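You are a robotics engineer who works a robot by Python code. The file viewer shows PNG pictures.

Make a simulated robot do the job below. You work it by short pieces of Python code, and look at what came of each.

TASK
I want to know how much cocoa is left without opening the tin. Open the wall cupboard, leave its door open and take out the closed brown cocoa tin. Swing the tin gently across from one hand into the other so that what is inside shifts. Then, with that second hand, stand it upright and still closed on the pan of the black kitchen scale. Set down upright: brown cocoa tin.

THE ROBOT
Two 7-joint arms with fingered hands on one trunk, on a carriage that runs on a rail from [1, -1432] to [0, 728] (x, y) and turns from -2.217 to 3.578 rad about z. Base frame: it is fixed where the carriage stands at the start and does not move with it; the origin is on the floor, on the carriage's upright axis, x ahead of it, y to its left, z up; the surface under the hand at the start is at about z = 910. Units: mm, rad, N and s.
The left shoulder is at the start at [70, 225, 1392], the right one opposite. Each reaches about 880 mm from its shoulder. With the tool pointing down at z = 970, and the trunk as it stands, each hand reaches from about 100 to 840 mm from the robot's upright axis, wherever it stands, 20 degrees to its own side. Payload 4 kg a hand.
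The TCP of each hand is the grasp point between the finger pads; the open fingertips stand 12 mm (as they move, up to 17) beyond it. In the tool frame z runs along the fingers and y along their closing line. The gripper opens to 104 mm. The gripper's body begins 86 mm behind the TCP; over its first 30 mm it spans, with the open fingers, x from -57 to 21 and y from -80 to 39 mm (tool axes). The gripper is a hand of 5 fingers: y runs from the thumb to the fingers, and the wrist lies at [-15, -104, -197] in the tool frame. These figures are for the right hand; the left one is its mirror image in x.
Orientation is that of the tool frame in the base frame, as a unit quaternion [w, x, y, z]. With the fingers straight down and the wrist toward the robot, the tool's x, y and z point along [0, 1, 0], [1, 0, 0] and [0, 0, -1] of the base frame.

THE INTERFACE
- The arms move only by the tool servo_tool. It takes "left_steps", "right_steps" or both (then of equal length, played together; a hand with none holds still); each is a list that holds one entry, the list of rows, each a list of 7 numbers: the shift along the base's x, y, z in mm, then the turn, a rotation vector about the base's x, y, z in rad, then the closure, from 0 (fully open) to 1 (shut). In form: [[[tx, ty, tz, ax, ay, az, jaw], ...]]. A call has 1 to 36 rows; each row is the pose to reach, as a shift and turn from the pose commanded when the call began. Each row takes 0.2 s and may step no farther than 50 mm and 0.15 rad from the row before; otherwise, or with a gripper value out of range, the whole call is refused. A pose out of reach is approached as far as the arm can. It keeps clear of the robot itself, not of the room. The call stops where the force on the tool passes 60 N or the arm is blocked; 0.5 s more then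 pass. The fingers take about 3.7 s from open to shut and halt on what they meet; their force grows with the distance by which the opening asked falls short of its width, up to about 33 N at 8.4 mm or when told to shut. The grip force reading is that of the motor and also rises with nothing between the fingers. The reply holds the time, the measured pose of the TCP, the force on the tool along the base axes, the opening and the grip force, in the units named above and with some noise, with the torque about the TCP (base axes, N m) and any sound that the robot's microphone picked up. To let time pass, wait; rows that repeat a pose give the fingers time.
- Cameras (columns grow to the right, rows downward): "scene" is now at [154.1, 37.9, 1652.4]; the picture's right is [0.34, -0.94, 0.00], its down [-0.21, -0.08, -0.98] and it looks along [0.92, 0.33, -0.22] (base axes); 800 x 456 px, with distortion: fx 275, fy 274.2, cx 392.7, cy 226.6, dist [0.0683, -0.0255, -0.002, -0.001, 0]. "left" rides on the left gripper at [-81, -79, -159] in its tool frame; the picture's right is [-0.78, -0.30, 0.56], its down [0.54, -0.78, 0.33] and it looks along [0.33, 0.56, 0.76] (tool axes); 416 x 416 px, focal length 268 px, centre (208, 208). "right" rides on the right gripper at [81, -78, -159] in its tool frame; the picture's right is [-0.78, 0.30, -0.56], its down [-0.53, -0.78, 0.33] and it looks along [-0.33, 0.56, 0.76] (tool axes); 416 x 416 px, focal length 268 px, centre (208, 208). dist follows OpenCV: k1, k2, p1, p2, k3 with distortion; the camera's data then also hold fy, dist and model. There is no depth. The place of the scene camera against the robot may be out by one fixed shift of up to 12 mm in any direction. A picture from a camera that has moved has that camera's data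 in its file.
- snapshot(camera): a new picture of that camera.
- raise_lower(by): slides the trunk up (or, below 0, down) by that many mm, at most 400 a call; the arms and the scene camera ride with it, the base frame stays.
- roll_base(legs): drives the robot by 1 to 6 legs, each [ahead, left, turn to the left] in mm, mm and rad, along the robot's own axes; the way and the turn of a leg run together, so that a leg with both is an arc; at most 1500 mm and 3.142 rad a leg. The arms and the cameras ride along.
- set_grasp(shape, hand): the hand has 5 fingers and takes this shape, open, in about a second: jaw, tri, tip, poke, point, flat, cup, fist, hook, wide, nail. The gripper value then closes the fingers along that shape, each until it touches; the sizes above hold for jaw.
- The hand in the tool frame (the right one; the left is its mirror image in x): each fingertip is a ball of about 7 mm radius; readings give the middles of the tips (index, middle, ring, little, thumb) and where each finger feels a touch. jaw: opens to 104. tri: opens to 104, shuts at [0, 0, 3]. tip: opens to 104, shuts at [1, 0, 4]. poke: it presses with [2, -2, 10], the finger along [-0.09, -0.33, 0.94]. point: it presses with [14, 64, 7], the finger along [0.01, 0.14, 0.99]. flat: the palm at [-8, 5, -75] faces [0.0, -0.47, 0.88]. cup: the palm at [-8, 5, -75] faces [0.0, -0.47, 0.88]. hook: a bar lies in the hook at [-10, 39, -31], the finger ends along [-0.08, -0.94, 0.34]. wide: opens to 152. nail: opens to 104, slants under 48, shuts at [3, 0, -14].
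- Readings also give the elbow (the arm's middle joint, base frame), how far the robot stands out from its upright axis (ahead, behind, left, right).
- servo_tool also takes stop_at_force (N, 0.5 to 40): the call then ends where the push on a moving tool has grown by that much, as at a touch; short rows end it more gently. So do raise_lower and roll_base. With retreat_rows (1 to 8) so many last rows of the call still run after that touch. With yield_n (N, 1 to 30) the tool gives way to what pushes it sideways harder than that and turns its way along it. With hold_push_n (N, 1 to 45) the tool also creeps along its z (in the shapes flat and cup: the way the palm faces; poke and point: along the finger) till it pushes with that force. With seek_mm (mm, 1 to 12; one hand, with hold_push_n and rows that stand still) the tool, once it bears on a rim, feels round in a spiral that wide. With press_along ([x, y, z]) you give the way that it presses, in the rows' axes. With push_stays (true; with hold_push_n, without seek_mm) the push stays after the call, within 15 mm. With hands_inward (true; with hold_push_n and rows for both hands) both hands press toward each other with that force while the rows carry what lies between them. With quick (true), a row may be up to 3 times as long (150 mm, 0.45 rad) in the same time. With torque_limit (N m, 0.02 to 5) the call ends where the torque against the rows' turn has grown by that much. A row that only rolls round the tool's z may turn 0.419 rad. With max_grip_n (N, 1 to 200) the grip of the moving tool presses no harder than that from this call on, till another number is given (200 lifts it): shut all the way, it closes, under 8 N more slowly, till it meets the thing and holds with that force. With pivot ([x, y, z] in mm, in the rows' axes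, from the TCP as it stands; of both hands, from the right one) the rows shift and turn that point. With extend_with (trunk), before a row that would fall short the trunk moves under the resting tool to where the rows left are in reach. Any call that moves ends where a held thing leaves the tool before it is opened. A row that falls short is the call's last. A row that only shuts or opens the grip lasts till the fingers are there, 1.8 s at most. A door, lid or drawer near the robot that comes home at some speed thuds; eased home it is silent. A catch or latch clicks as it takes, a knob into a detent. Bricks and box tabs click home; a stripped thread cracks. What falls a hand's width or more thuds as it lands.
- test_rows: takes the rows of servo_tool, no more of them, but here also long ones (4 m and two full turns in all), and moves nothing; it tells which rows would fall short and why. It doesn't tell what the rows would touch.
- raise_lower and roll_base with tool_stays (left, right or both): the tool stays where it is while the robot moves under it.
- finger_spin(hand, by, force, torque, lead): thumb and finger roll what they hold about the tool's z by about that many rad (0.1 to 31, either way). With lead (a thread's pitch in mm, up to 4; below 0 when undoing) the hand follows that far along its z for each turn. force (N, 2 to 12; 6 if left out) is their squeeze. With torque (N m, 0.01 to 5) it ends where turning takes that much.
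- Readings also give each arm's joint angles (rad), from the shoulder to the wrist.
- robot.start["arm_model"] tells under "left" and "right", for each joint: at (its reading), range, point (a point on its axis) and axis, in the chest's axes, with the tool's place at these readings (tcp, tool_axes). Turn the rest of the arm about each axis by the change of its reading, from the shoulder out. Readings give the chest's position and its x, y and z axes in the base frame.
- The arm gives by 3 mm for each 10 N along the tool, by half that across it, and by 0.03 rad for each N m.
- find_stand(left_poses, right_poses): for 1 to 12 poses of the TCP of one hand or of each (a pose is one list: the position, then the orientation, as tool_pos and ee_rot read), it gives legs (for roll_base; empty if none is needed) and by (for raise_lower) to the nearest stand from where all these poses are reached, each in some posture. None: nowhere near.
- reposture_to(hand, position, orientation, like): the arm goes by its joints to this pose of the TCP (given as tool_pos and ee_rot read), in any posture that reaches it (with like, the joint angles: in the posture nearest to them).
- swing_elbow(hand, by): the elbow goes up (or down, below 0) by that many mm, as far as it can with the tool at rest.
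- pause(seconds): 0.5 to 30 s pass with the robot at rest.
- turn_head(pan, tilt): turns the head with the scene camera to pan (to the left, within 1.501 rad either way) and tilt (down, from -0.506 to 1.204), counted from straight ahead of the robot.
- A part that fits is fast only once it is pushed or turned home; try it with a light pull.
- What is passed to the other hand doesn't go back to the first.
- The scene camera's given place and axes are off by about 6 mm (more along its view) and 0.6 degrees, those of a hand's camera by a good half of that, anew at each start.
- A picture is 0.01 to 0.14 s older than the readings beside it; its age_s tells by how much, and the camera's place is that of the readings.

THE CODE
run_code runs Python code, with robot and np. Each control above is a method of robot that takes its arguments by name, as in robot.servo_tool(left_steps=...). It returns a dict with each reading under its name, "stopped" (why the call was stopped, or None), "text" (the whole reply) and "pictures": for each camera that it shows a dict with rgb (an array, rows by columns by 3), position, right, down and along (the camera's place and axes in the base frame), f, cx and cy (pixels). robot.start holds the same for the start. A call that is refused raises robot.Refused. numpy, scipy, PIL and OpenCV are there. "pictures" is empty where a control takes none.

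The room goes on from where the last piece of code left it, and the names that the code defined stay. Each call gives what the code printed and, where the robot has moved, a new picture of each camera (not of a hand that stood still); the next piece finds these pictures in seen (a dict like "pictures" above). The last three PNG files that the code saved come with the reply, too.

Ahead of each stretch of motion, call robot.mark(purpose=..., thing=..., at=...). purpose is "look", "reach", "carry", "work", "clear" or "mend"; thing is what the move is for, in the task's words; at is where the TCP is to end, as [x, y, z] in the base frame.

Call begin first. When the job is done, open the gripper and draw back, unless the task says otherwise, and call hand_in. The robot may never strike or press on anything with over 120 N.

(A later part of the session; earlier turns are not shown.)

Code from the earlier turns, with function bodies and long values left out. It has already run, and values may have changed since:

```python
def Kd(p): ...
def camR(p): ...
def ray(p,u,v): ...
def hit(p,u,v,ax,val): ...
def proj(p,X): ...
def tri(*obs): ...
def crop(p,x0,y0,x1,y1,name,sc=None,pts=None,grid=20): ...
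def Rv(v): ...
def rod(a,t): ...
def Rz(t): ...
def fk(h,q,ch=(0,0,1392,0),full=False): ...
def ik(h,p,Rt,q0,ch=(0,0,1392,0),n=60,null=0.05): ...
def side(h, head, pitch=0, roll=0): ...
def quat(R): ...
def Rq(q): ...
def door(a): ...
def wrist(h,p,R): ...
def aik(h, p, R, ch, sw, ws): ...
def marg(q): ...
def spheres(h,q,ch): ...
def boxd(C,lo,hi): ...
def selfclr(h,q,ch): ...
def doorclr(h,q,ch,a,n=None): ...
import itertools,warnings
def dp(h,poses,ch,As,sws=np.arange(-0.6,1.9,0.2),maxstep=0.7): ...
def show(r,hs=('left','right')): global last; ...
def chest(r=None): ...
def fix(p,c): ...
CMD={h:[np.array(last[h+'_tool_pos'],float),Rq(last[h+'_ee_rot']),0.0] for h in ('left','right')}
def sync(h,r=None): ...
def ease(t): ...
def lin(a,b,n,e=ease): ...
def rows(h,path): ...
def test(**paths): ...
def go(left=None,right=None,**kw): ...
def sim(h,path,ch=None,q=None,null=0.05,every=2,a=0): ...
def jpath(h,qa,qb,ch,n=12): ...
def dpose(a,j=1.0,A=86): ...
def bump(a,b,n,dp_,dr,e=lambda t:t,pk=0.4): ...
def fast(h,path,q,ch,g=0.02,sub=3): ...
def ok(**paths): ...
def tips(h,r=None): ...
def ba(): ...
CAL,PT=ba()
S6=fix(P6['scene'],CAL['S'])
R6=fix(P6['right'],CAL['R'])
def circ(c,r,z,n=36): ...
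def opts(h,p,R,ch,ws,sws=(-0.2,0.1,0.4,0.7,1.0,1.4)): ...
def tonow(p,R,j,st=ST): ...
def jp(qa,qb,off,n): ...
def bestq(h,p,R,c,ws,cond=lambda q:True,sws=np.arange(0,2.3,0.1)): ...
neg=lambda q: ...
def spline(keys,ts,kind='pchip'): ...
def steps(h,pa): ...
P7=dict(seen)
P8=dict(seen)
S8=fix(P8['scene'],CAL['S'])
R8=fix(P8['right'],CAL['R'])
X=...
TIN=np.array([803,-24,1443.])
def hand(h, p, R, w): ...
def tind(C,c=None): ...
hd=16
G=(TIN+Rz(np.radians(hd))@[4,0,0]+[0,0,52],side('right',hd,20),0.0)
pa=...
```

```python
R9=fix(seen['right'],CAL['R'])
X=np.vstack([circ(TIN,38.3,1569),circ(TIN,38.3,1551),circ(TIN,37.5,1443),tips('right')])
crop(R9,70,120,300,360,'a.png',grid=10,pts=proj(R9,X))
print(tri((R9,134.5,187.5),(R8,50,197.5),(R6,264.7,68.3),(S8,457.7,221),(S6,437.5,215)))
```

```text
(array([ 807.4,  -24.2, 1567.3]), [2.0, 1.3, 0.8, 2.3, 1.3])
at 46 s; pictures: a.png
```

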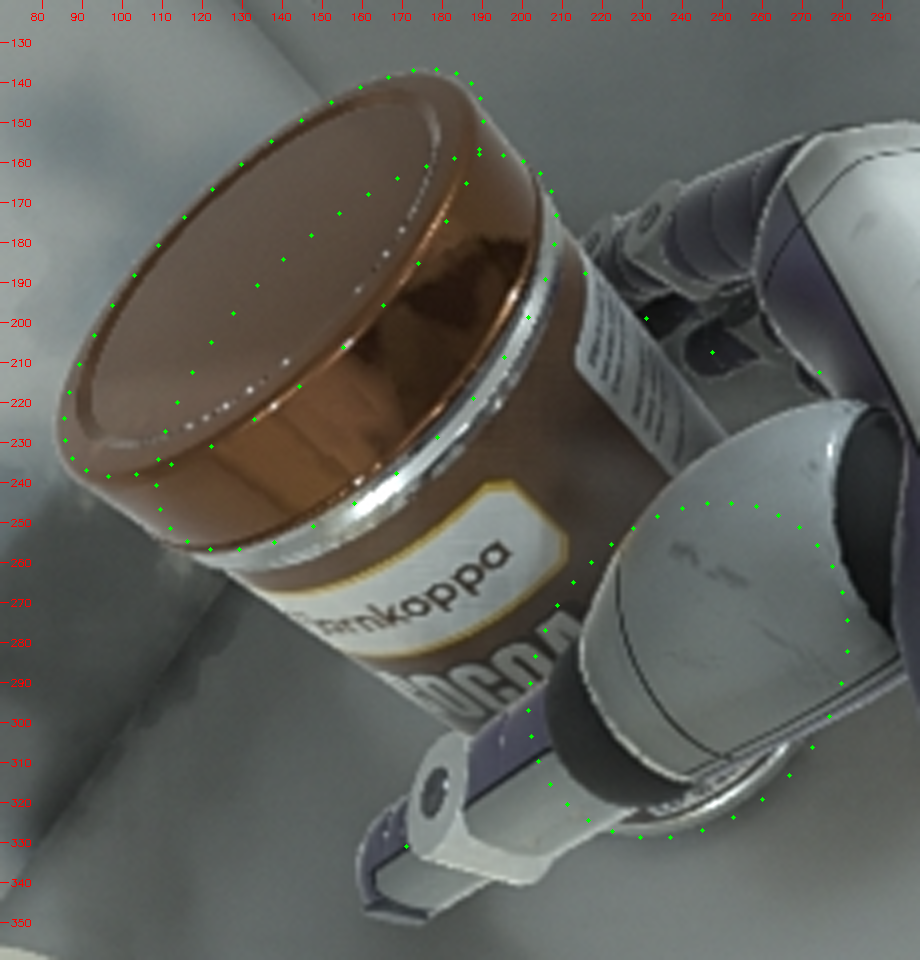

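```python
g=G[0]+[1.5,1.5,0]
robot.mark(purpose='reach',thing='brown cocoa tin',at=[float(x) for x in g])
r=go(right=[(g,G[1],0.1),(g,G[1],1.0),(g,G[1],1.0)],max_grip_n=20);print(r['right_fingertips'])
```

```text
t 48.7 stopped: None base [-0.5, 10.3, 0.151] chest [-1.0, 9.9, 1392.1]
right pos [807.1, -21.0, 1495.4] rot [-0.082, 0.81, 0.118, 0.568] F [-0.6, -0.2, -0.5] T [-0.13, 0.01, 0.04] w 70.7 grip 19.9
    q [2.119, 0.258, -2.026, 1.215, -2.276, 1.342, -0.211] elbow [399.4, -231.4, 1557.2]
   left_mean force [0.12, -0.38, -0.06]
   right_mean force [0.52, 0.48, 0.24]
   right_touch [[6.6, 39.9, 2.9], [-10.1, 40.4, 3.2], [-27.1, 38.3, 1.4], None, [0.0, -37.6, 3.8]]
   right joints allow a turn about the tool's z of [3.665, -1.047]
right err [-1.25  0.4   0.4 ] [-0.05 -0.09  0.53]
[[6.1, 44.0, 3.7], [-11.0, 45.0, 4.1], [-27.7, 43.0, 0.2], [-42.3, 38.0, -11.2], [-0.6, -42.0, 3.2]]
at 49 s; pictures: scene, right
```

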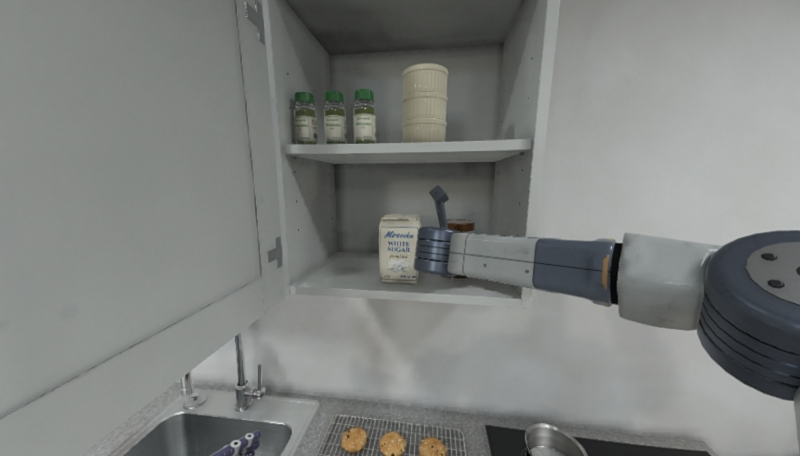

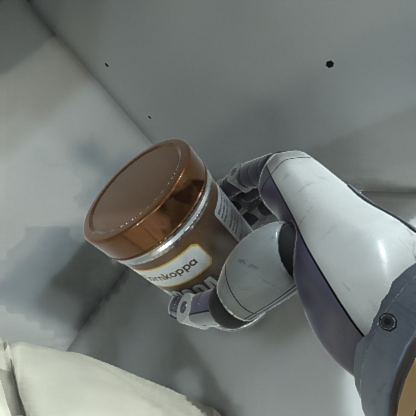

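```python
R10=fix(seen['right'],CAL['R'])
pg,Rgr=np.array(last['right_tool_pos']),Rq(last['right_ee_rot'])
TIN=np.array([803.8,-22.8,1443.])
tinR=Rgr.T@(TIN-pg);upR=Rgr.T@[0,0,1.];print(tinR,upR)
def rp(c,hd,tilt=0,j=1.0):
    # right TCP pose for the tin's middle at c; tilt leans the top to the left
    R=rod([-1,0,0],np.radians(tilt))@side('right',hd,20)
    return (np.array(c,float)-R@(tinR+63*upR),R,j)
def lp(b,hd,pit=15,back=0,hh=91,j=0.0):
    return (np.array(b,float)+Rz(np.radians(hd))@[3-back,0,0]+[0,0,hh],side('left',hd,pit),j)
def dense(h,p,R,w):
    C,r=hand(h,p,R,w);Cs=[C];rs=[r]
    for f in range(5):
        for k in range(3):
            i=4*f+k
            for t in (.25,.5,.75): Cs.append([C[i]*(1-t)+C[i+1]*t]);rs.append([r[i]*(1-t)+r[i+1]*t])
    return np.vstack(Cs),np.concatenate(rs)
def hh(a,b,wa,wb):
    A,ra=dense('right',a[0],a[1],wa);B,rb=dense('left',b[0],b[1],wb)
    D=np.linalg.norm(A[:,None]-B[None],axis=2)-ra[:,None]-rb[None]
    ya=((A-a[0])@a[1])[:,1]
    return np.array([D[ya<0].min(),D[ya>0].min()]).round()
H=np.array([550,100,1120.]);ch=chest()
for hr,hl,pit in itertools.product([85,95],[-35,-45,-55],[10,20]):
    a=rp(H+[0,0,63],hr);b=lp(H,hl,pit)
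    print(hr,hl,pit,hh(a,b,44,59),hh(a,b,44,44),hh(a,b,59,44))
for sw in (0.3,0.6,0.9,1.2): print(aik('right',*rp(H+[0,0,63],90)[:2],ch,sw,1),aik('left',*lp(H,-45,15)[:2],ch,sw,-1))
```

```text
[-50.52   0.72  14.41] [ 0.94  0.   -0.34]
85 -35 10 [-0. 31.] [ 7. 24.] [ 9. 29.]
85 -35 20 [ 1. 31.] [10. 26.] [11. 29.]
85 -45 10 [-0. 24.] [ 8. 17.] [10. 27.]
85 -45 20 [-0. 27.] [10. 20.] [12. 28.]
85 -55 10 [-0. 17.] [ 9. 10.] [12. 19.]
85 -55 20 [-0. 20.] [ 9. 15.] [13. 22.]
95 -35 10 [-0. 24.] [ 8. 17.] [10. 27.]
95 -35 20 [-0. 27.] [10. 20.] [12. 28.]
95 -45 10 [-0. 17.] [ 9. 10.] [12. 19.]
95 -45 20 [-0. 20.] [ 9. 15.] [13. 22.]
95 -55 10 [ 4. 10.] [9. 3.] [12. 12.]
95 -55 20 [ 3. 13.] [9. 8.] [12. 17.]
[ 0.24  0.16 -0.32  1.97 -2.48  0.9  -2.13] [ 0.18  0.09 -0.5   2.15 -0.21 -0.95  1.75]
[ 0.34  0.38 -0.52  1.97 -2.52  0.74 -1.85] [ 0.32  0.31 -0.69  2.15 -0.26 -1.01  2.06]
[ 0.51  0.58 -0.78  1.97 -2.63  0.6  -1.5 ] [ 0.52  0.48 -0.92  2.15 -0.28 -1.08  2.36]
[ 0.76  0.72 -1.11  1.97 -2.87  0.5  -1.04] [ 0.79  0.61 -1.22  2.15 -0.28 -1.16  2.65]
at 49 s; pictures: none, as the robot has not moved
```

```python
for dif,pit,hh_ in itertools.product([125,135,145,155],[15,25],[96,100]):
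    a=rp(H+[0,0,63],92);b=lp(H,92-dif,pit,hh=hh_)
    print(dif,pit,hh_,hh(a,b,44,57),hh(a,b,44,44),hh(a,b,57,44),'approach',np.min([hh(a,lp(H,92-dif,pit,back=k,hh=hh_),44,57) for k in (10,20,30,40)],0))
```

```text
125 15 96 [ 5. 30.] [13. 24.] [14. 32.] approach [ 4. 38.]
125 15 100 [ 8. 31.] [16. 26.] [17. 34.] approach [ 7. 39.]
125 25 96 [ 6. 32.] [14. 27.] [16. 34.] approach [ 4. 39.]
125 25 100 [ 8. 35.] [17. 30.] [19. 35.] approach [ 7. 41.]
135 15 96 [ 4. 23.] [13. 17.] [15. 25.] approach [ 6. 31.]
135 15 100 [ 7. 24.] [16. 19.] [18. 27.] approach [ 9. 32.]
135 25 96 [ 4. 26.] [13. 22.] [15. 28.] approach [ 6. 33.]
135 25 100 [ 7. 28.] [16. 24.] [18. 30.] approach [ 9. 35.]
145 15 96 [ 6. 16.] [13. 11.] [15. 18.] approach [10. 23.]
145 15 100 [ 9. 17.] [16. 13.] [18. 20.] approach [14. 25.]
145 25 96 [ 6. 20.] [12. 16.] [15. 22.] approach [10. 27.]
145 25 100 [ 9. 21.] [16. 18.] [18. 25.] approach [14. 29.]
155 15 96 [10.  9.] [14.  5.] [16. 12.] approach [14. 16.]
155 15 100 [14. 12.] [17.  8.] [19. 14.] approach [18. 18.]
155 25 96 [10. 13.] [14.  9.] [16. 16.] approach [14. 21.]
155 25 100 [14. 15.] [17. 12.] [19. 18.] approach [18. 22.]
at 49 s; pictures: none, as the robot has not moved
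```

```python
H=np.array([550,100,1140.]);m0=TIN+[0,0,63]
SW0=rp([565,-225,1300],65)
k0=(CMD['right'][0],CMD['right'][1],1.0)
paT=spline([k0,rp(m0+[-8,0,18],16),rp(m0+[-110,-12,26],19),rp([600,-70,1515],34),rp([565,-160,1410],52),SW0],[0,3,8,13,19,26])
def swing(n=26,tilt=45):
    out=[]
    for t in np.arange(1,n+1)/n:
        s=0.5-0.5*np.cos(np.pi*t);s=0.85*s+0.15*t
        c=np.array([565,-225,1300.])*(1-s)+(H+[0,0,63])*s
        u=min(1,s/0.8)
        c[2]=1203+97*(1-u)**2-45*np.sin(np.pi*u)**2
        c[0]+=35*np.sin(np.pi*s**1.6)
        v=min(1,t/0.76)
        out.append(rp(c,65+35*ease(min(1,t/0.85)),tilt*np.sin(np.pi*v)**2))
    return out
sw_=swing();print(steps('right',paT+sw_))
print(ok(right=paT+sw_[1::3]))
q=sim('right',paT+sw_,null=0.01,every=4,a=89)
for p,R,j in paT[:16]:
    C,rr=hand('right',p,R,44);b=p+R@tinR
    print(b.round(),(boxd(C,[687,-150,1420],[980,-132,2000])-rr).min().round(),(boxd(C,[718,55,1440],[790,150,1590])-rr).min().round())
```

```text
(np.float64(27.880218128398504), np.float64(0.12814801720728827))
OK
0 [ 807.  -21. 1503.] [ 2.12  0.25 -2.02  1.2  -2.27  1.35 -0.23] err 0.0 m 0.55 elb [ 398. -226. 1560.] self 96 door 255
4 [ 769.  -23. 1518.] [ 2.19  0.32 -1.99  1.36 -2.26  1.44 -0.2 ] err 0.0 m 0.57 elb [ 385. -249. 1575.] self 102 door 259
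8 [ 676.  -37. 1521.] [ 2.31  0.49 -1.95  1.78 -2.23  1.57 -0.11] err 0.0 m 0.44 elb [ 354. -309. 1594.] self 120 door 286
12 [ 603.  -67. 1504.] [ 2.35  0.79 -1.89  2.15 -2.28  1.48 -0.18] err 0.0 m 0.36 elb [ 318. -400. 1565.] self 157 door 365
16 [ 572. -127. 1439.] [ 2.2   1.23 -1.86  2.38 -2.45  1.19 -0.4 ] err 0.0 m 0.13 elb [ 259. -495. 1465.] self 165 door 466
20 [ 566. -179. 1367.] [ 1.95  1.55 -1.84  2.38 -2.56  0.75 -0.64] err 0.0 m 0.14 elb [ 179. -534. 1397.] self 214 door 532
24 [ 566. -215. 1304.] [ 1.77  1.67 -1.88  2.26 -2.62  0.36 -0.77] err 0.0 m 0.24 elb [ 139. -540. 1383.] self 219 door 578
28 [ 566. -209. 1277.] [ 1.66  1.63 -1.8   2.23 -2.48  0.38 -1.05] err 0.0 m 0.28 elb [ 152. -539. 1387.] self 219 door 574
32 [ 570. -169. 1230.] [ 1.6   1.4  -1.69  2.24 -2.41  0.78 -1.4 ] err 0.0 m 0.27 elb [ 227. -519. 1392.] self 214 door 475
36 [ 581. -104. 1174.] [ 1.49  1.14 -1.67  2.13 -2.42  0.89 -1.44] err 0.0 m 0.38 elb [ 305. -475. 1377.] self 197 door 408
40 [ 590.  -26. 1177.] [ 1.31  1.05 -1.56  1.98 -2.32  0.5  -1.4 ] err 0.0 m 0.54 elb [ 323. -457. 1345.] self 189 door 407
44 [ 578.   44. 1192.] [ 1.07  0.93 -1.38  1.87 -2.31  0.19 -1.38] err 0.0 m 0.55 elb [ 334. -430. 1290.] self 176 door 378
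48 [ 557.   89. 1192.] [ 0.97  0.81 -1.26  1.88 -2.31  0.28 -1.46] err 0.0 m 0.56 elb [ 342. -403. 1257.] self 162 door 341
51 [ 549.  103. 1192.] [ 0.88  0.76 -1.16  1.9  -2.34  0.36 -1.49] err 0.0 m 0.52 elb [ 338. -390. 1234.] self 155 door 330
[ 804.  -23. 1450.] 41.0 26.0
[ 800.  -23. 1457.] 41.0 25.0
[ 796.  -23. 1461.] 41.0 25.0
[ 785.  -23. 1464.] 40.0 26.0
[ 766.  -25. 1466.] 38.0 28.0
[ 741.  -28. 1467.] 35.0 31.0
[ 716.  -31. 1469.] 33.0 35.0
[ 694.  -35. 1469.] 34.0 49.0
[ 673.  -39. 1468.] 36.0 67.0
[ 651.  -45. 1466.] 38.0 90.0
[ 630.  -52. 1462.] 45.0 114.0
[ 612.  -61. 1457.] 52.0 136.0
[ 600.  -70. 1452.] 56.0 154.0
[ 591.  -82. 1443.] 59.0 171.0
[ 583.  -97. 1427.] 62.0 188.0
[ 576. -113. 1408.] 68.0 207.0
at 51 s; pictures: scene
```

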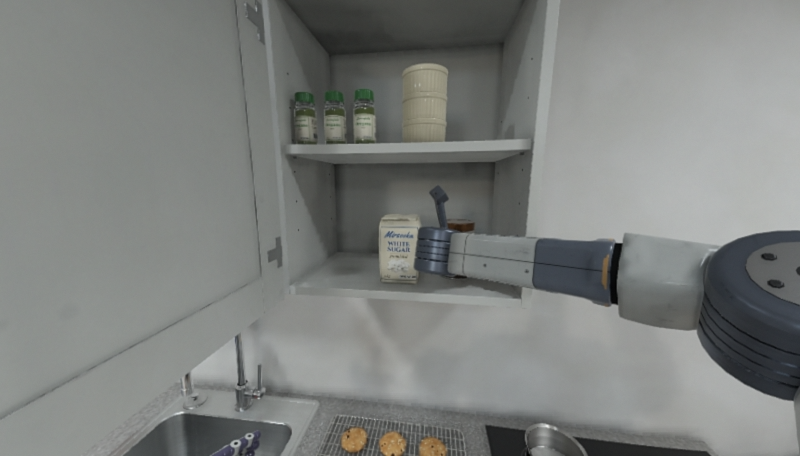

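```python
SWC=np.array([610,-200,1295.]);SW0=rp(SWC,65)
paT=spline([k0,rp(m0+[-8,0,18],16),rp(m0+[-110,-12,26],19),rp([612,-66,1517],34),rp([600,-145,1405],52),SW0],[0,3,8,13,19,26])
res=ok(right=paT);print(res)
if res=='OK':
    robot.mark(purpose='carry',thing='brown cocoa tin',at=[float(x) for x in SW0[0]])
    r=go(right=paT);print(r['right_fingertips'])
    P11=r['pictures']
    r=robot.turn_head(pan=-0.05,tilt=0.68);show(r,())
```

```text
OK
t 59.5 stopped: None base [-0.5, 10.3, 0.151] chest [-0.6, 9.6, 1392.2]
right pos [609.7, -198.4, 1284.2] rot [-0.309, 0.692, 0.438, 0.483] F [-0.3, -0.8, -3.1] T [-0.05, 0.0, 0.01] w 68.9 grip 19.9
    q [1.97, 1.499, -2.166, 2.124, -2.88, 0.323, -0.482] elbow [194.8, -529.8, 1396.3]
   right_touch [[4.7, 39.5, 3.7], [-10.7, 39.9, 3.7], [-27.7, 37.6, 0.6], None, [0.0, -37.2, 2.8]]
   right joints allow a turn about the tool's z of [5.76, 0.0]
right err [-1.12 -2.06 -0.2 ] [ 0.1   0.24 -0.15]
[[4.9, 44.6, 4.1], [-11.0, 45.0, 4.1], [-28.6, 42.1, 0.1], [-41.2, 40.8, -12.1], [-0.1, -41.4, 3.0]]
t 61.1 stopped: None base [-0.5, 10.3, 0.151] chest [-0.5, 9.6, 1392.2]
   right_touch [[4.8, 39.1, 2.5], [-11.3, 40.3, 2.6], [-28.7, 38.0, 1.1], None, [0.2, -36.7, 2.8]]
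at 61 s; pictures: scene, right
```

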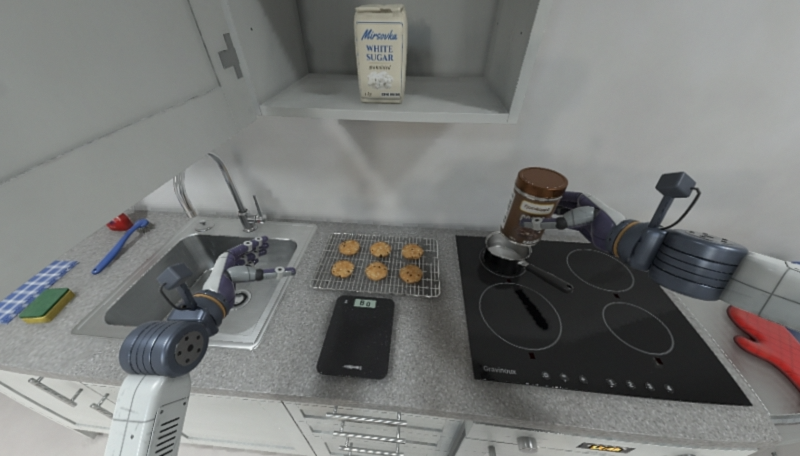

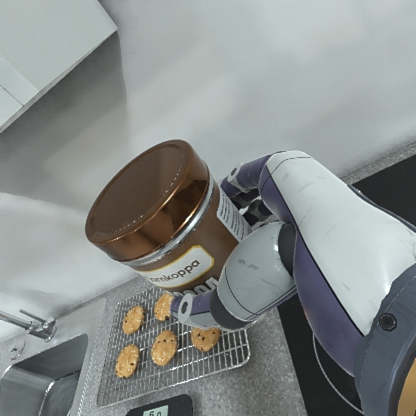

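```python
S12=fix(seen['scene'],CAL['S']);R12=fix(seen['right'],CAL['R']);L12=fix(robot.snapshot(camera='left')['pictures']['left'],CAL['L'])
def tinpts(b,up):
    e1=np.cross(up,[1,0,0.]);e1/=np.linalg.norm(e1);e2=np.cross(up,e1);t=np.linspace(0,2*np.pi,36,endpoint=False)
    return np.vstack([b+up*z+rr*(np.outer(np.cos(t),e1)+np.outer(np.sin(t),e2)) for z,rr in ((0,37.5),(108,38.3),(126,38.3))])
pr,Rr=np.array(last['right_tool_pos']),Rq(last['right_ee_rot']);X=tinpts(pr+Rr@tinR,Rr@upR)
crop(R12,70,120,300,360,'a.png',grid=10,pts=proj(R12,X));crop(S12,480,150,620,270,'b.png',grid=10,pts=proj(S12,np.vstack([X,tips('right')])))
print(last['left_gripper_width'],CMD['left'][0],CMD['left'][2])
H=np.array([555,95,1150.]);HR,HL=100,-50
def swing(n=30,tilt=45):
    out=[];E=H+[0,0,63]
    for t in np.arange(1,n+1)/n:
        s=0.5-0.5*np.cos(np.pi*t);s=0.85*s+0.15*t
        c=SWC*(1-s)+E*s
        u=min(1,s/0.85)
        c[2]=E[2]+(SWC[2]-E[2])*(1-u)**2-40*np.sin(np.pi*u)**2
        c[0]+=20*np.sin(np.pi*s**1.6)
        v=min(1,t/0.76)
        out.append(rp(c,65+(HR-65)*ease(min(1,t/0.85)),tilt*np.sin(np.pi*v**0.85)**2))
    return out
swR=swing()
LH=lp(H,HL,22,hh=97)
swL=spline([tuple(CMD['left']),lp(H,HL,22,back=125,hh=97),lp(H,HL,22,back=70,hh=97),LH],[0,15,23,33])
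swR=swR+[swR[-1]]*3
print(steps('right',swR),steps('left',swL))
print(ok(left=swL,right=swR))
for i in range(18,33):
    a,b=swR[i],swL[i];C,rr=dense('left',b[0],b[1],59);bb=a[0]+a[1]@tinR
    print(i,bb.round(),round(np.degrees(np.arccos(min(1,(a[1]@upR)[2])))),b[0].round(),hh(a,b,44,59),(tind(C,bb)-rr).min().round())
q=sim('right',swR,null=0.02,every=3,a=89);q=sim('left',swL,null=0.02,every=8,a=89)
```

```text
96.4 [ 533.9  304.5 1190.2] -2.7755575615628914e-17
(np.float64(17.534386623967368), np.float64(0.11900447720428806)) (np.float64(14.136924728615249), np.float64(0.021885306564900762))
OK
18 [ 592.   -5. 1141.] 9 [ 490.  167. 1247.] [151. 201.] 151.0
19 [ 588.   12. 1145.] 5 [ 496.  162. 1247.] [131. 179.] 129.0
20 [ 584.   28. 1148.] 2 [ 501.  157. 1247.] [112. 157.] 109.0
21 [ 580.   41. 1150.] 0 [ 507.  152. 1247.] [ 94. 137.] 91.0
22 [ 576.   52. 1150.] 0 [ 512.  146. 1247.] [ 79. 119.] 75.0
23 [ 571.   62. 1150.] 0 [ 516.  141. 1247.] [ 65. 102.] 61.0
24 [ 567.   71. 1150.] 0 [ 521.  136. 1247.] [53. 87.] 48.0
25 [ 564.   78. 1150.] 0 [ 525.  130. 1247.] [44. 72.] 37.0
26 [ 560.   84. 1150.] 0 [ 530.  125. 1247.] [35. 59.] 29.0
27 [ 558.   89. 1150.] 0 [ 534.  120. 1247.] [28. 48.] 22.0
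28 [ 556.   93. 1150.] 0 [ 539.  114. 1247.] [22. 39.] 18.0
29 [ 555.   95. 1150.] 0 [ 543.  109. 1247.] [18. 32.] 15.0
30 [ 555.   95. 1150.] 0 [ 548.  104. 1247.] [15. 27.] 14.0
31 [ 555.   95. 1150.] 0 [ 552.   98. 1247.] [12. 22.] 12.0
32 [ 555.   95. 1150.] 0 [ 557.   93. 1247.] [ 9. 17.] 9.0
0 [ 610. -195. 1283.] [ 1.85  1.49 -2.04  2.12 -2.8   0.33 -0.6 ] err 0.0 m 0.07 elb [ 197. -529. 1396.] self 218 door 564
3 [ 608. -183. 1271.] [ 1.74  1.44 -1.83  2.14 -2.46  0.54 -1.14] err 0.0 m 0.37 elb [ 216. -523. 1398.] self 216 door 525
6 [ 605. -161. 1249.] [ 1.67  1.3  -1.71  2.15 -2.38  0.82 -1.4 ] err 0.0 m 0.36 elb [ 258. -505. 1400.] self 209 door 461
9 [ 603. -127. 1215.] [ 1.57  1.17 -1.65  2.12 -2.38  0.94 -1.48] err 0.0 m 0.39 elb [ 298. -481. 1391.] self 199 door 416
12 [ 601.  -85. 1186.] [ 1.44  1.1  -1.59  2.06 -2.37  0.83 -1.46] err 0.0 m 0.46 elb [ 316. -466. 1369.] self 193 door 402
15 [ 598.  -39. 1180.] [ 1.27  1.06 -1.48  1.98 -2.32  0.58 -1.43] err 0.0 m 0.53 elb [ 320. -459. 1340.] self 190 door 408
18 [ 591.    6. 1193.] [ 1.11  1.   -1.36  1.92 -2.26  0.34 -1.45] err 0.0 m 0.59 elb [ 323. -447. 1307.] self 183 door 407
21 [ 579.   45. 1202.] [ 1.01  0.92 -1.27  1.88 -2.18  0.24 -1.54] err 0.0 m 0.63 elb [ 330. -428. 1278.] self 174 door 371
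24 [ 566.   74. 1202.] [ 0.96  0.84 -1.21  1.88 -2.15  0.29 -1.61] err 0.0 m 0.63 elb [ 337. -410. 1260.] self 165 door 346
27 [ 557.   93. 1202.] [ 0.87  0.78 -1.1   1.9  -2.21  0.38 -1.61] err 0.0 m 0.62 elb [ 335. -395. 1235.] self 156 door 332
30 [ 554.   98. 1202.] [ 0.82  0.74 -1.04  1.9  -2.22  0.42 -1.64] err 0.0 m 0.61 elb [ 332. -387. 1221.] self 151 door 327
32 [ 554.   98. 1202.] [ 0.8   0.74 -1.01  1.9  -2.21  0.43 -1.67] err 0.0 m 0.61 elb [ 330. -386. 1217.] self 150 door 327
0 [ 525.  295. 1196.] [-0.    0.24  0.08  2.21  0.44 -0.86  1.28] err 0.0 m 0.31 elb [  42.  327. 1062.] self 64 door 85
8 [ 484.  229. 1236.] [ 0.04  0.3  -0.05  2.42  0.38 -1.11  1.4 ] err 0.0 m 0.09 elb [  53.  345. 1068.] self 74 door 62
16 [ 480.  177. 1247.] [ 0.12  0.27 -0.23  2.46  0.22 -1.22  1.49] err 0.0 m 0.05 elb [  82.  336. 1068.] self 66 door 92
24 [ 521.  136. 1247.] [ 0.25  0.2  -0.39  2.33  0.09 -1.22  1.56] err 0.0 m 0.19 elb [ 127.  317. 1073.] self 51 door 118
32 [ 557.   93. 1247.] [ 0.37  0.13 -0.51  2.18 -0.02 -1.2   1.64] err 0.0 m 0.33 elb [ 165.  297. 1082.] self 36 door 142
at 65 s; pictures: scene, a.png, b.png
```

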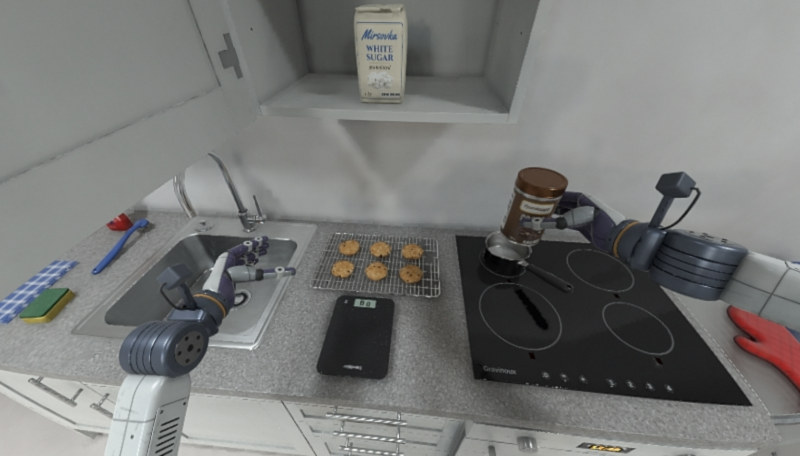

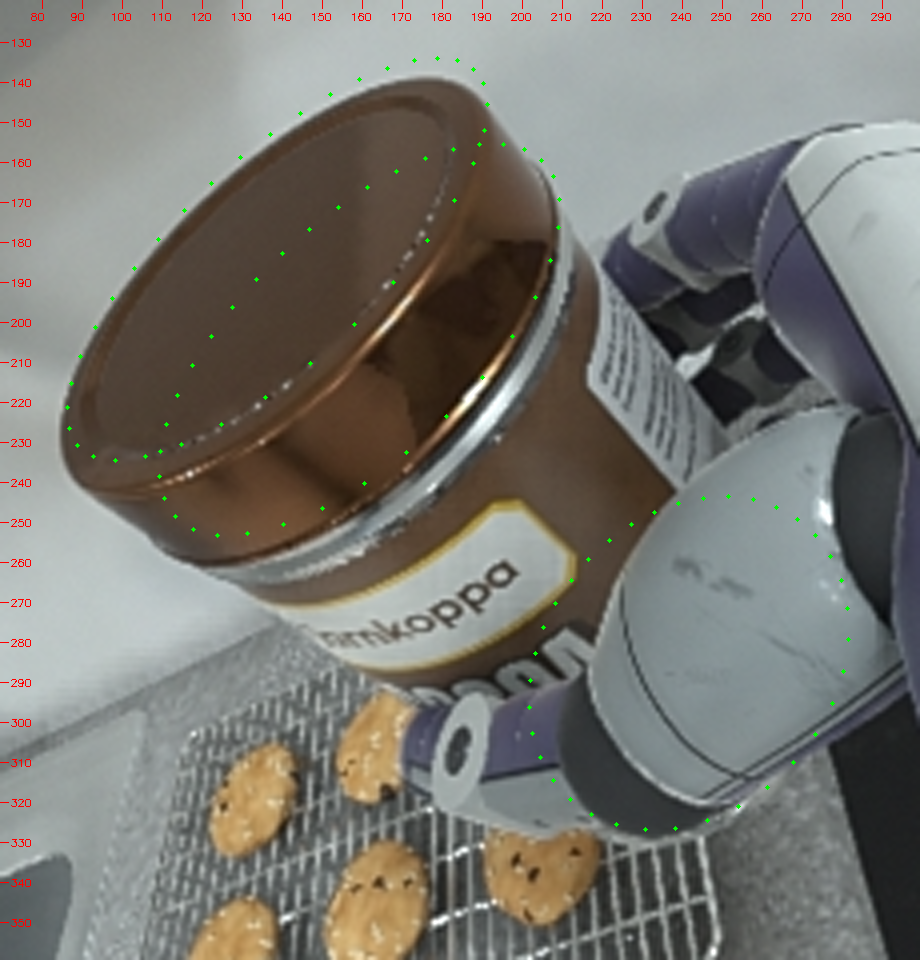

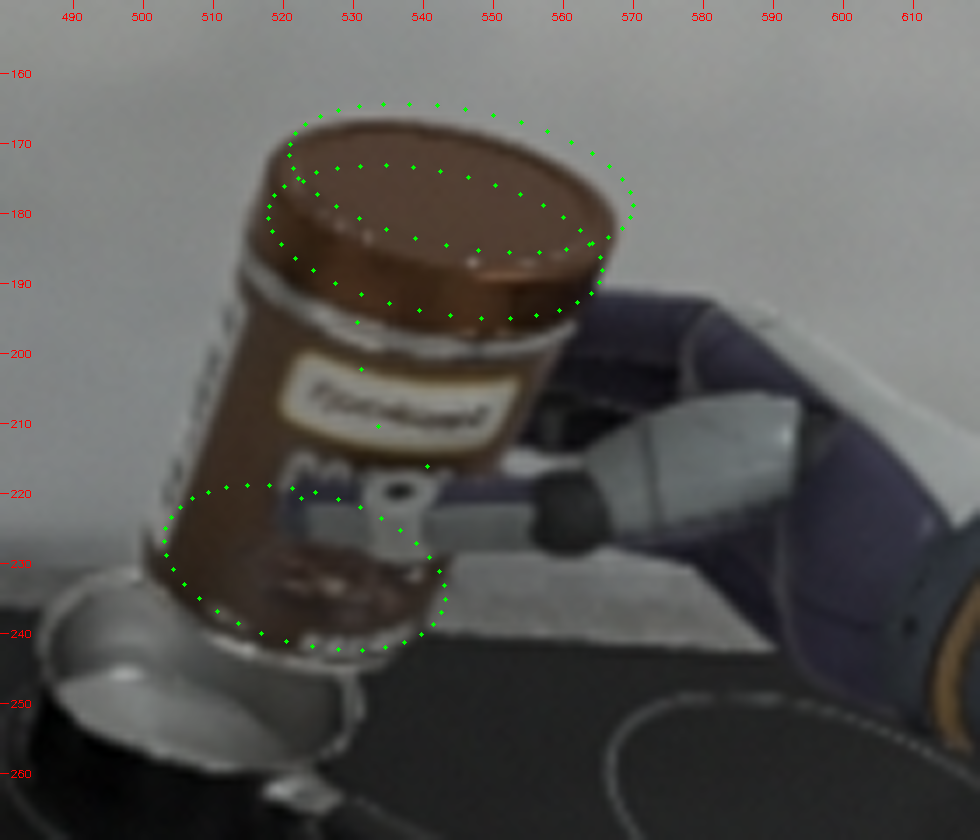

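```python
tinR=tinR+[0,-1.5,0]-1.5*upR
H=np.array([568,92,1150.])
swR=swing();swR=swR+[swR[-1]]*2
LH=lp(H,HL,22,hh=97.5)
swL=spline([tuple(CMD['left']),lp(H,HL,22,back=115,hh=97.5),lp(H,HL,22,back=65,hh=97.5),LH],[0,15,23,32])
res=ok(left=swL,right=swR);print(res)
if res=='OK':
    robot.mark(purpose='work',thing='brown cocoa tin',at=[float(x) for x in swR[-1][0]])
    r=go(left=swL,right=swR);print(r['right_fingertips'])
    S13=fix(r['pictures']['scene'],CAL['S']) if 'scene' in r['pictures'] else fix(robot.snapshot(camera='scene')['pictures']['scene'],CAL['S'])
    crop(S13,290,170,460,300,'a.png',grid=10)
```

```text
OK
t 74.2 stopped: None base [-0.5, 10.3, 0.151] chest [-0.6, 10.1, 1392.0]
left pos [571.3, 89.3, 1246.3] rot [0.508, 0.349, 0.751, -0.237] F [-0.3, 1.3, 0.0] T [-0.03, 0.0, 0.03] w 96.0 grip 0.0
    q [0.454, 0.216, -0.595, 2.138, -0.007, -1.183, 1.778] elbow [189.8, 327.3, 1103.8]
right pos [566.3, 94.9, 1205.9] rot [-0.443, 0.526, 0.625, 0.369] F [-0.1, -0.2, -2.9] T [0.03, 0.05, 0.0] w 68.3 grip 20.4
    q [1.171, 0.815, -1.471, 1.859, -2.515, 0.209, -1.126] elbow [364.5, -400.5, 1300.6]
   right_touch [[5.1, 39.0, 4.6], [-10.9, 39.9, 3.6], [-27.1, 37.7, 1.3], None, [1.2, -37.0, 2.2]]
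   left joints allow a turn about the tool's z of [5.934, -1.571]
   right joints allow a turn about the tool's z of [6.283, -2.618]
left err [ 1.37 -0.4  -1.2 ] [-0.2  -0.06  0.1 ]
right err [-1.76 -0.83  2.  ] [0.37 0.34 0.02]
[[4.9, 44.6, 4.1], [-11.1, 44.5, 3.6], [-28.6, 42.1, 0.1], [-41.2, 40.8, -12.1], [0.7, -42.3, 3.5]]
at 74 s; pictures: scene, right, left, a.png
```

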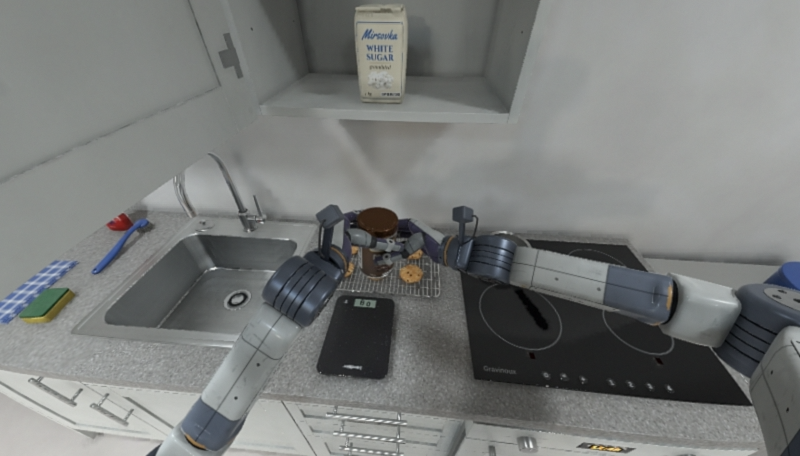

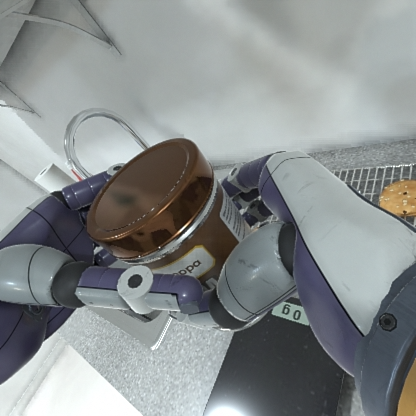

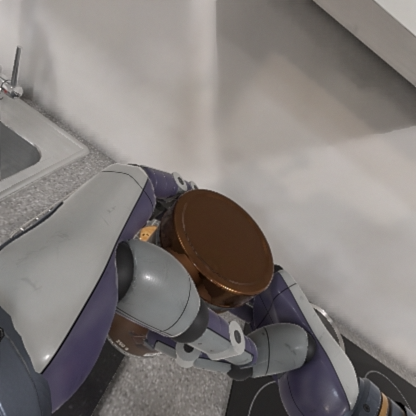

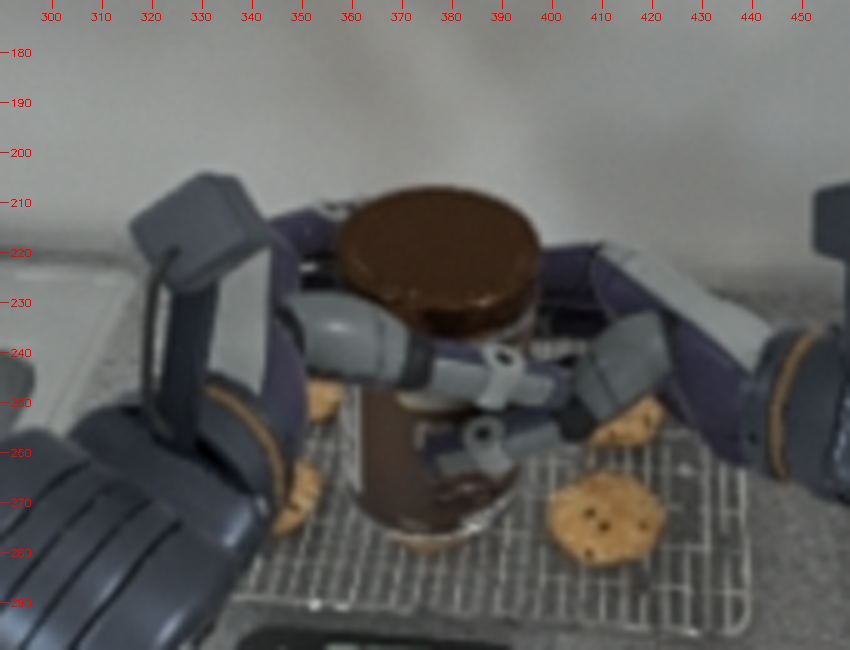

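```python
L13=fix(seen['left'],CAL['L']);R13=fix(seen['right'],CAL['R'])
pr,Rr=np.array(last['right_tool_pos']),Rq(last['right_ee_rot']);b=pr+Rr@tinR;up=Rr@upR
pl,Rl=np.array(last['left_tool_pos']),Rq(last['left_ee_rot'])
print(last['left_fingertips']);print(b,up,'axis at grip in left frame',Rl.T@(b+up*95-pl));print((tips('left')-b)@up)
X=np.vstack([tinpts(b,up),tips('left'),tips('right')])
crop(L13,90,150,330,390,'a.png',pts=proj(L13,X));crop(R13,40,120,280,360,'b.png',pts=proj(R13,X))
```

```text
[[-6.1, 57.6, 3.4], [11.3, 59.5, 4.2], [27.6, 59.4, -0.3], [43.1, 56.8, -18.6], [-0.4, -59.2, 1.6]]
[ 565.86   91.43 1151.98] [ 0.01 -0.01  1.  ] axis at grip in left frame [ 0.98 -2.59 -4.27]
[98.85 82.35 68.8  61.02 94.12]
at 74 s; pictures: a.png, b.png
```

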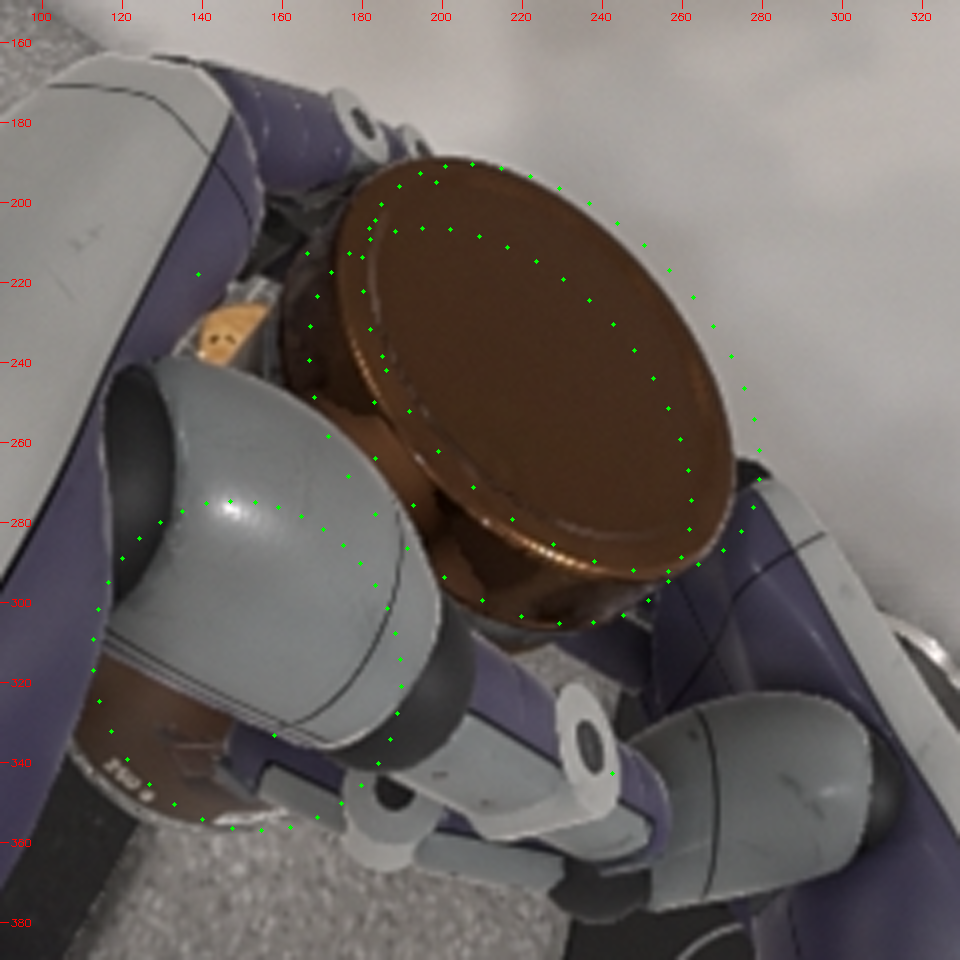

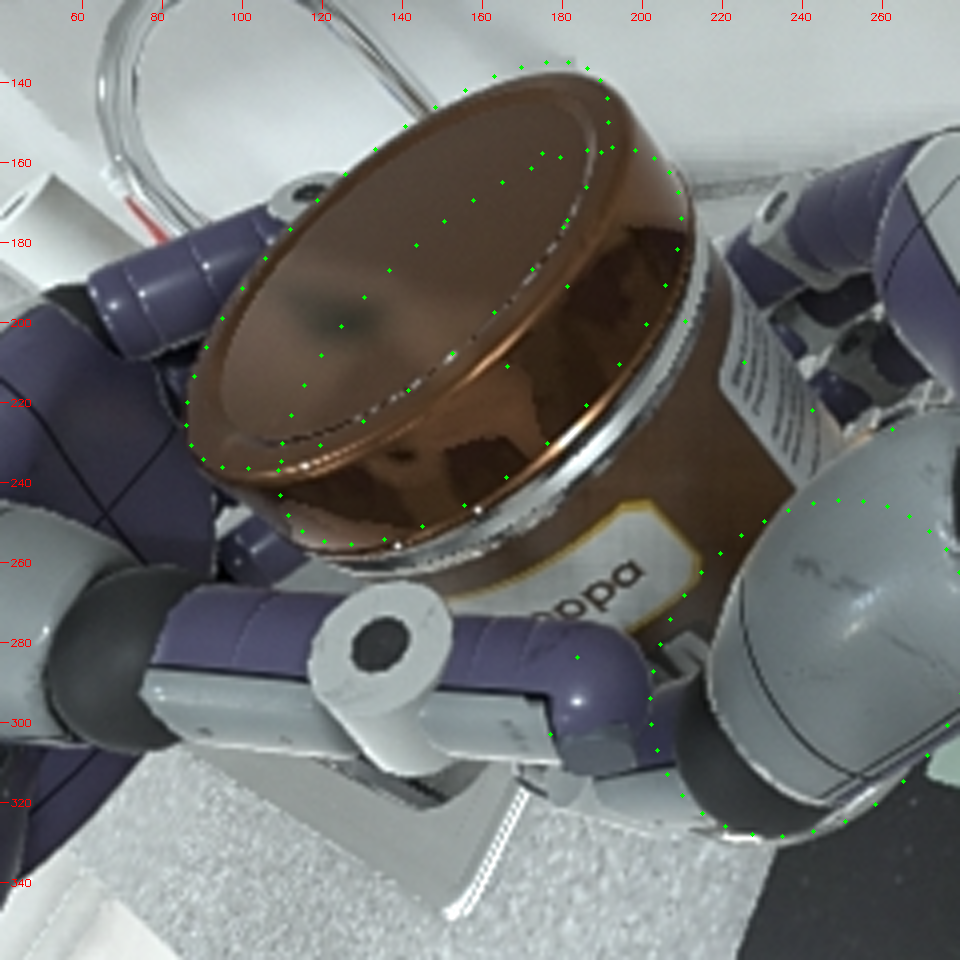

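```python
g=LH[0]-2.0*LH[1][:,1]-Rz(np.radians(HL))@[2.5,0,0]
robot.mark(purpose='reach',thing='brown cocoa tin',at=[float(x) for x in g])
r=go(left=[(g,LH[1],0.1),(g,LH[1],1.0),(g,LH[1],1.0)],max_grip_n=20);print(r['left_fingertips'],r['right_force'],r['right_wrist_torque'])
```

```text
t 75.6 stopped: None base [-0.5, 10.3, 0.151] chest [-0.6, 9.9, 1392.0]
left pos [567.2, 88.9, 1245.7] rot [0.508, 0.35, 0.751, -0.237] F [1.0, 0.5, 0.3] T [-0.01, -0.1, -0.02] w 86.4 grip 19.9
    q [0.445, 0.22, -0.595, 2.149, -0.009, -1.183, 1.778] elbow [182.7, 329.4, 1097.1]
   left_mean force [-0.26, 0.89, 0.02]
   left_touch [[-5.1, 41.3, 4.3], [11.5, 41.8, 4.4], [29.1, 42.0, -0.6], None, [-5.2, -36.2, -20.4]]
   right_mean force [0.07, -1.01, -2.34]
   right_touch [[5.4, 39.0, 4.1], [-11.0, 40.2, 4.0], [-27.0, 37.1, 2.0], None, [0.0, -37.0, 3.5]]
   left joints allow a turn about the tool's z of [5.934, -1.571]
left err [ 0.41 -1.43 -1.8 ] [-0.14 -0.09  0.01]
[[-5.2, 44.8, 3.7], [10.9, 47.1, 4.6], [27.7, 48.0, 0.0], [42.7, 47.5, -13.9], [1.6, -41.3, 4.9]] [-1.8, -1.3, -0.2] [0.09, 0.07, 0.07]
at 76 s; pictures: scene, left
```

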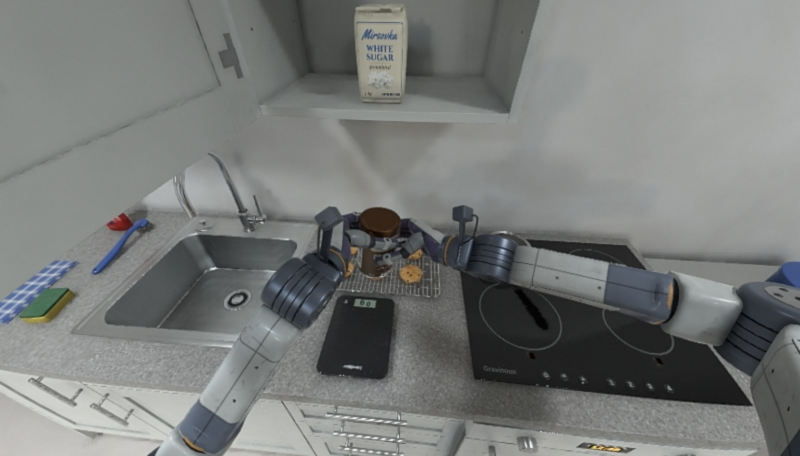

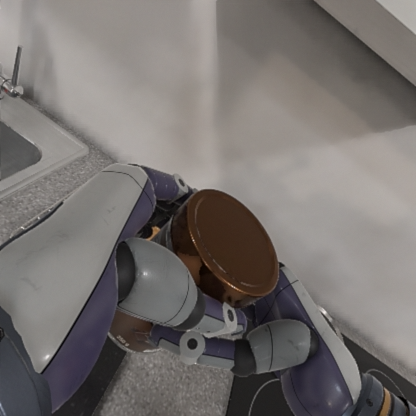

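```python
L14=fix(seen['left'],CAL['L']);r2=robot.snapshot(camera='right');R14=fix(r2['pictures']['right'],CAL['R']);print(r2['text'])
crop(L14,90,150,330,390,'a.png');crop(R14,40,120,280,360,'b.png');crop(seen['scene'],330,190,430,290,'c.png')
```

```text
taken
at 76 s; pictures: a.png, b.png, c.png
```

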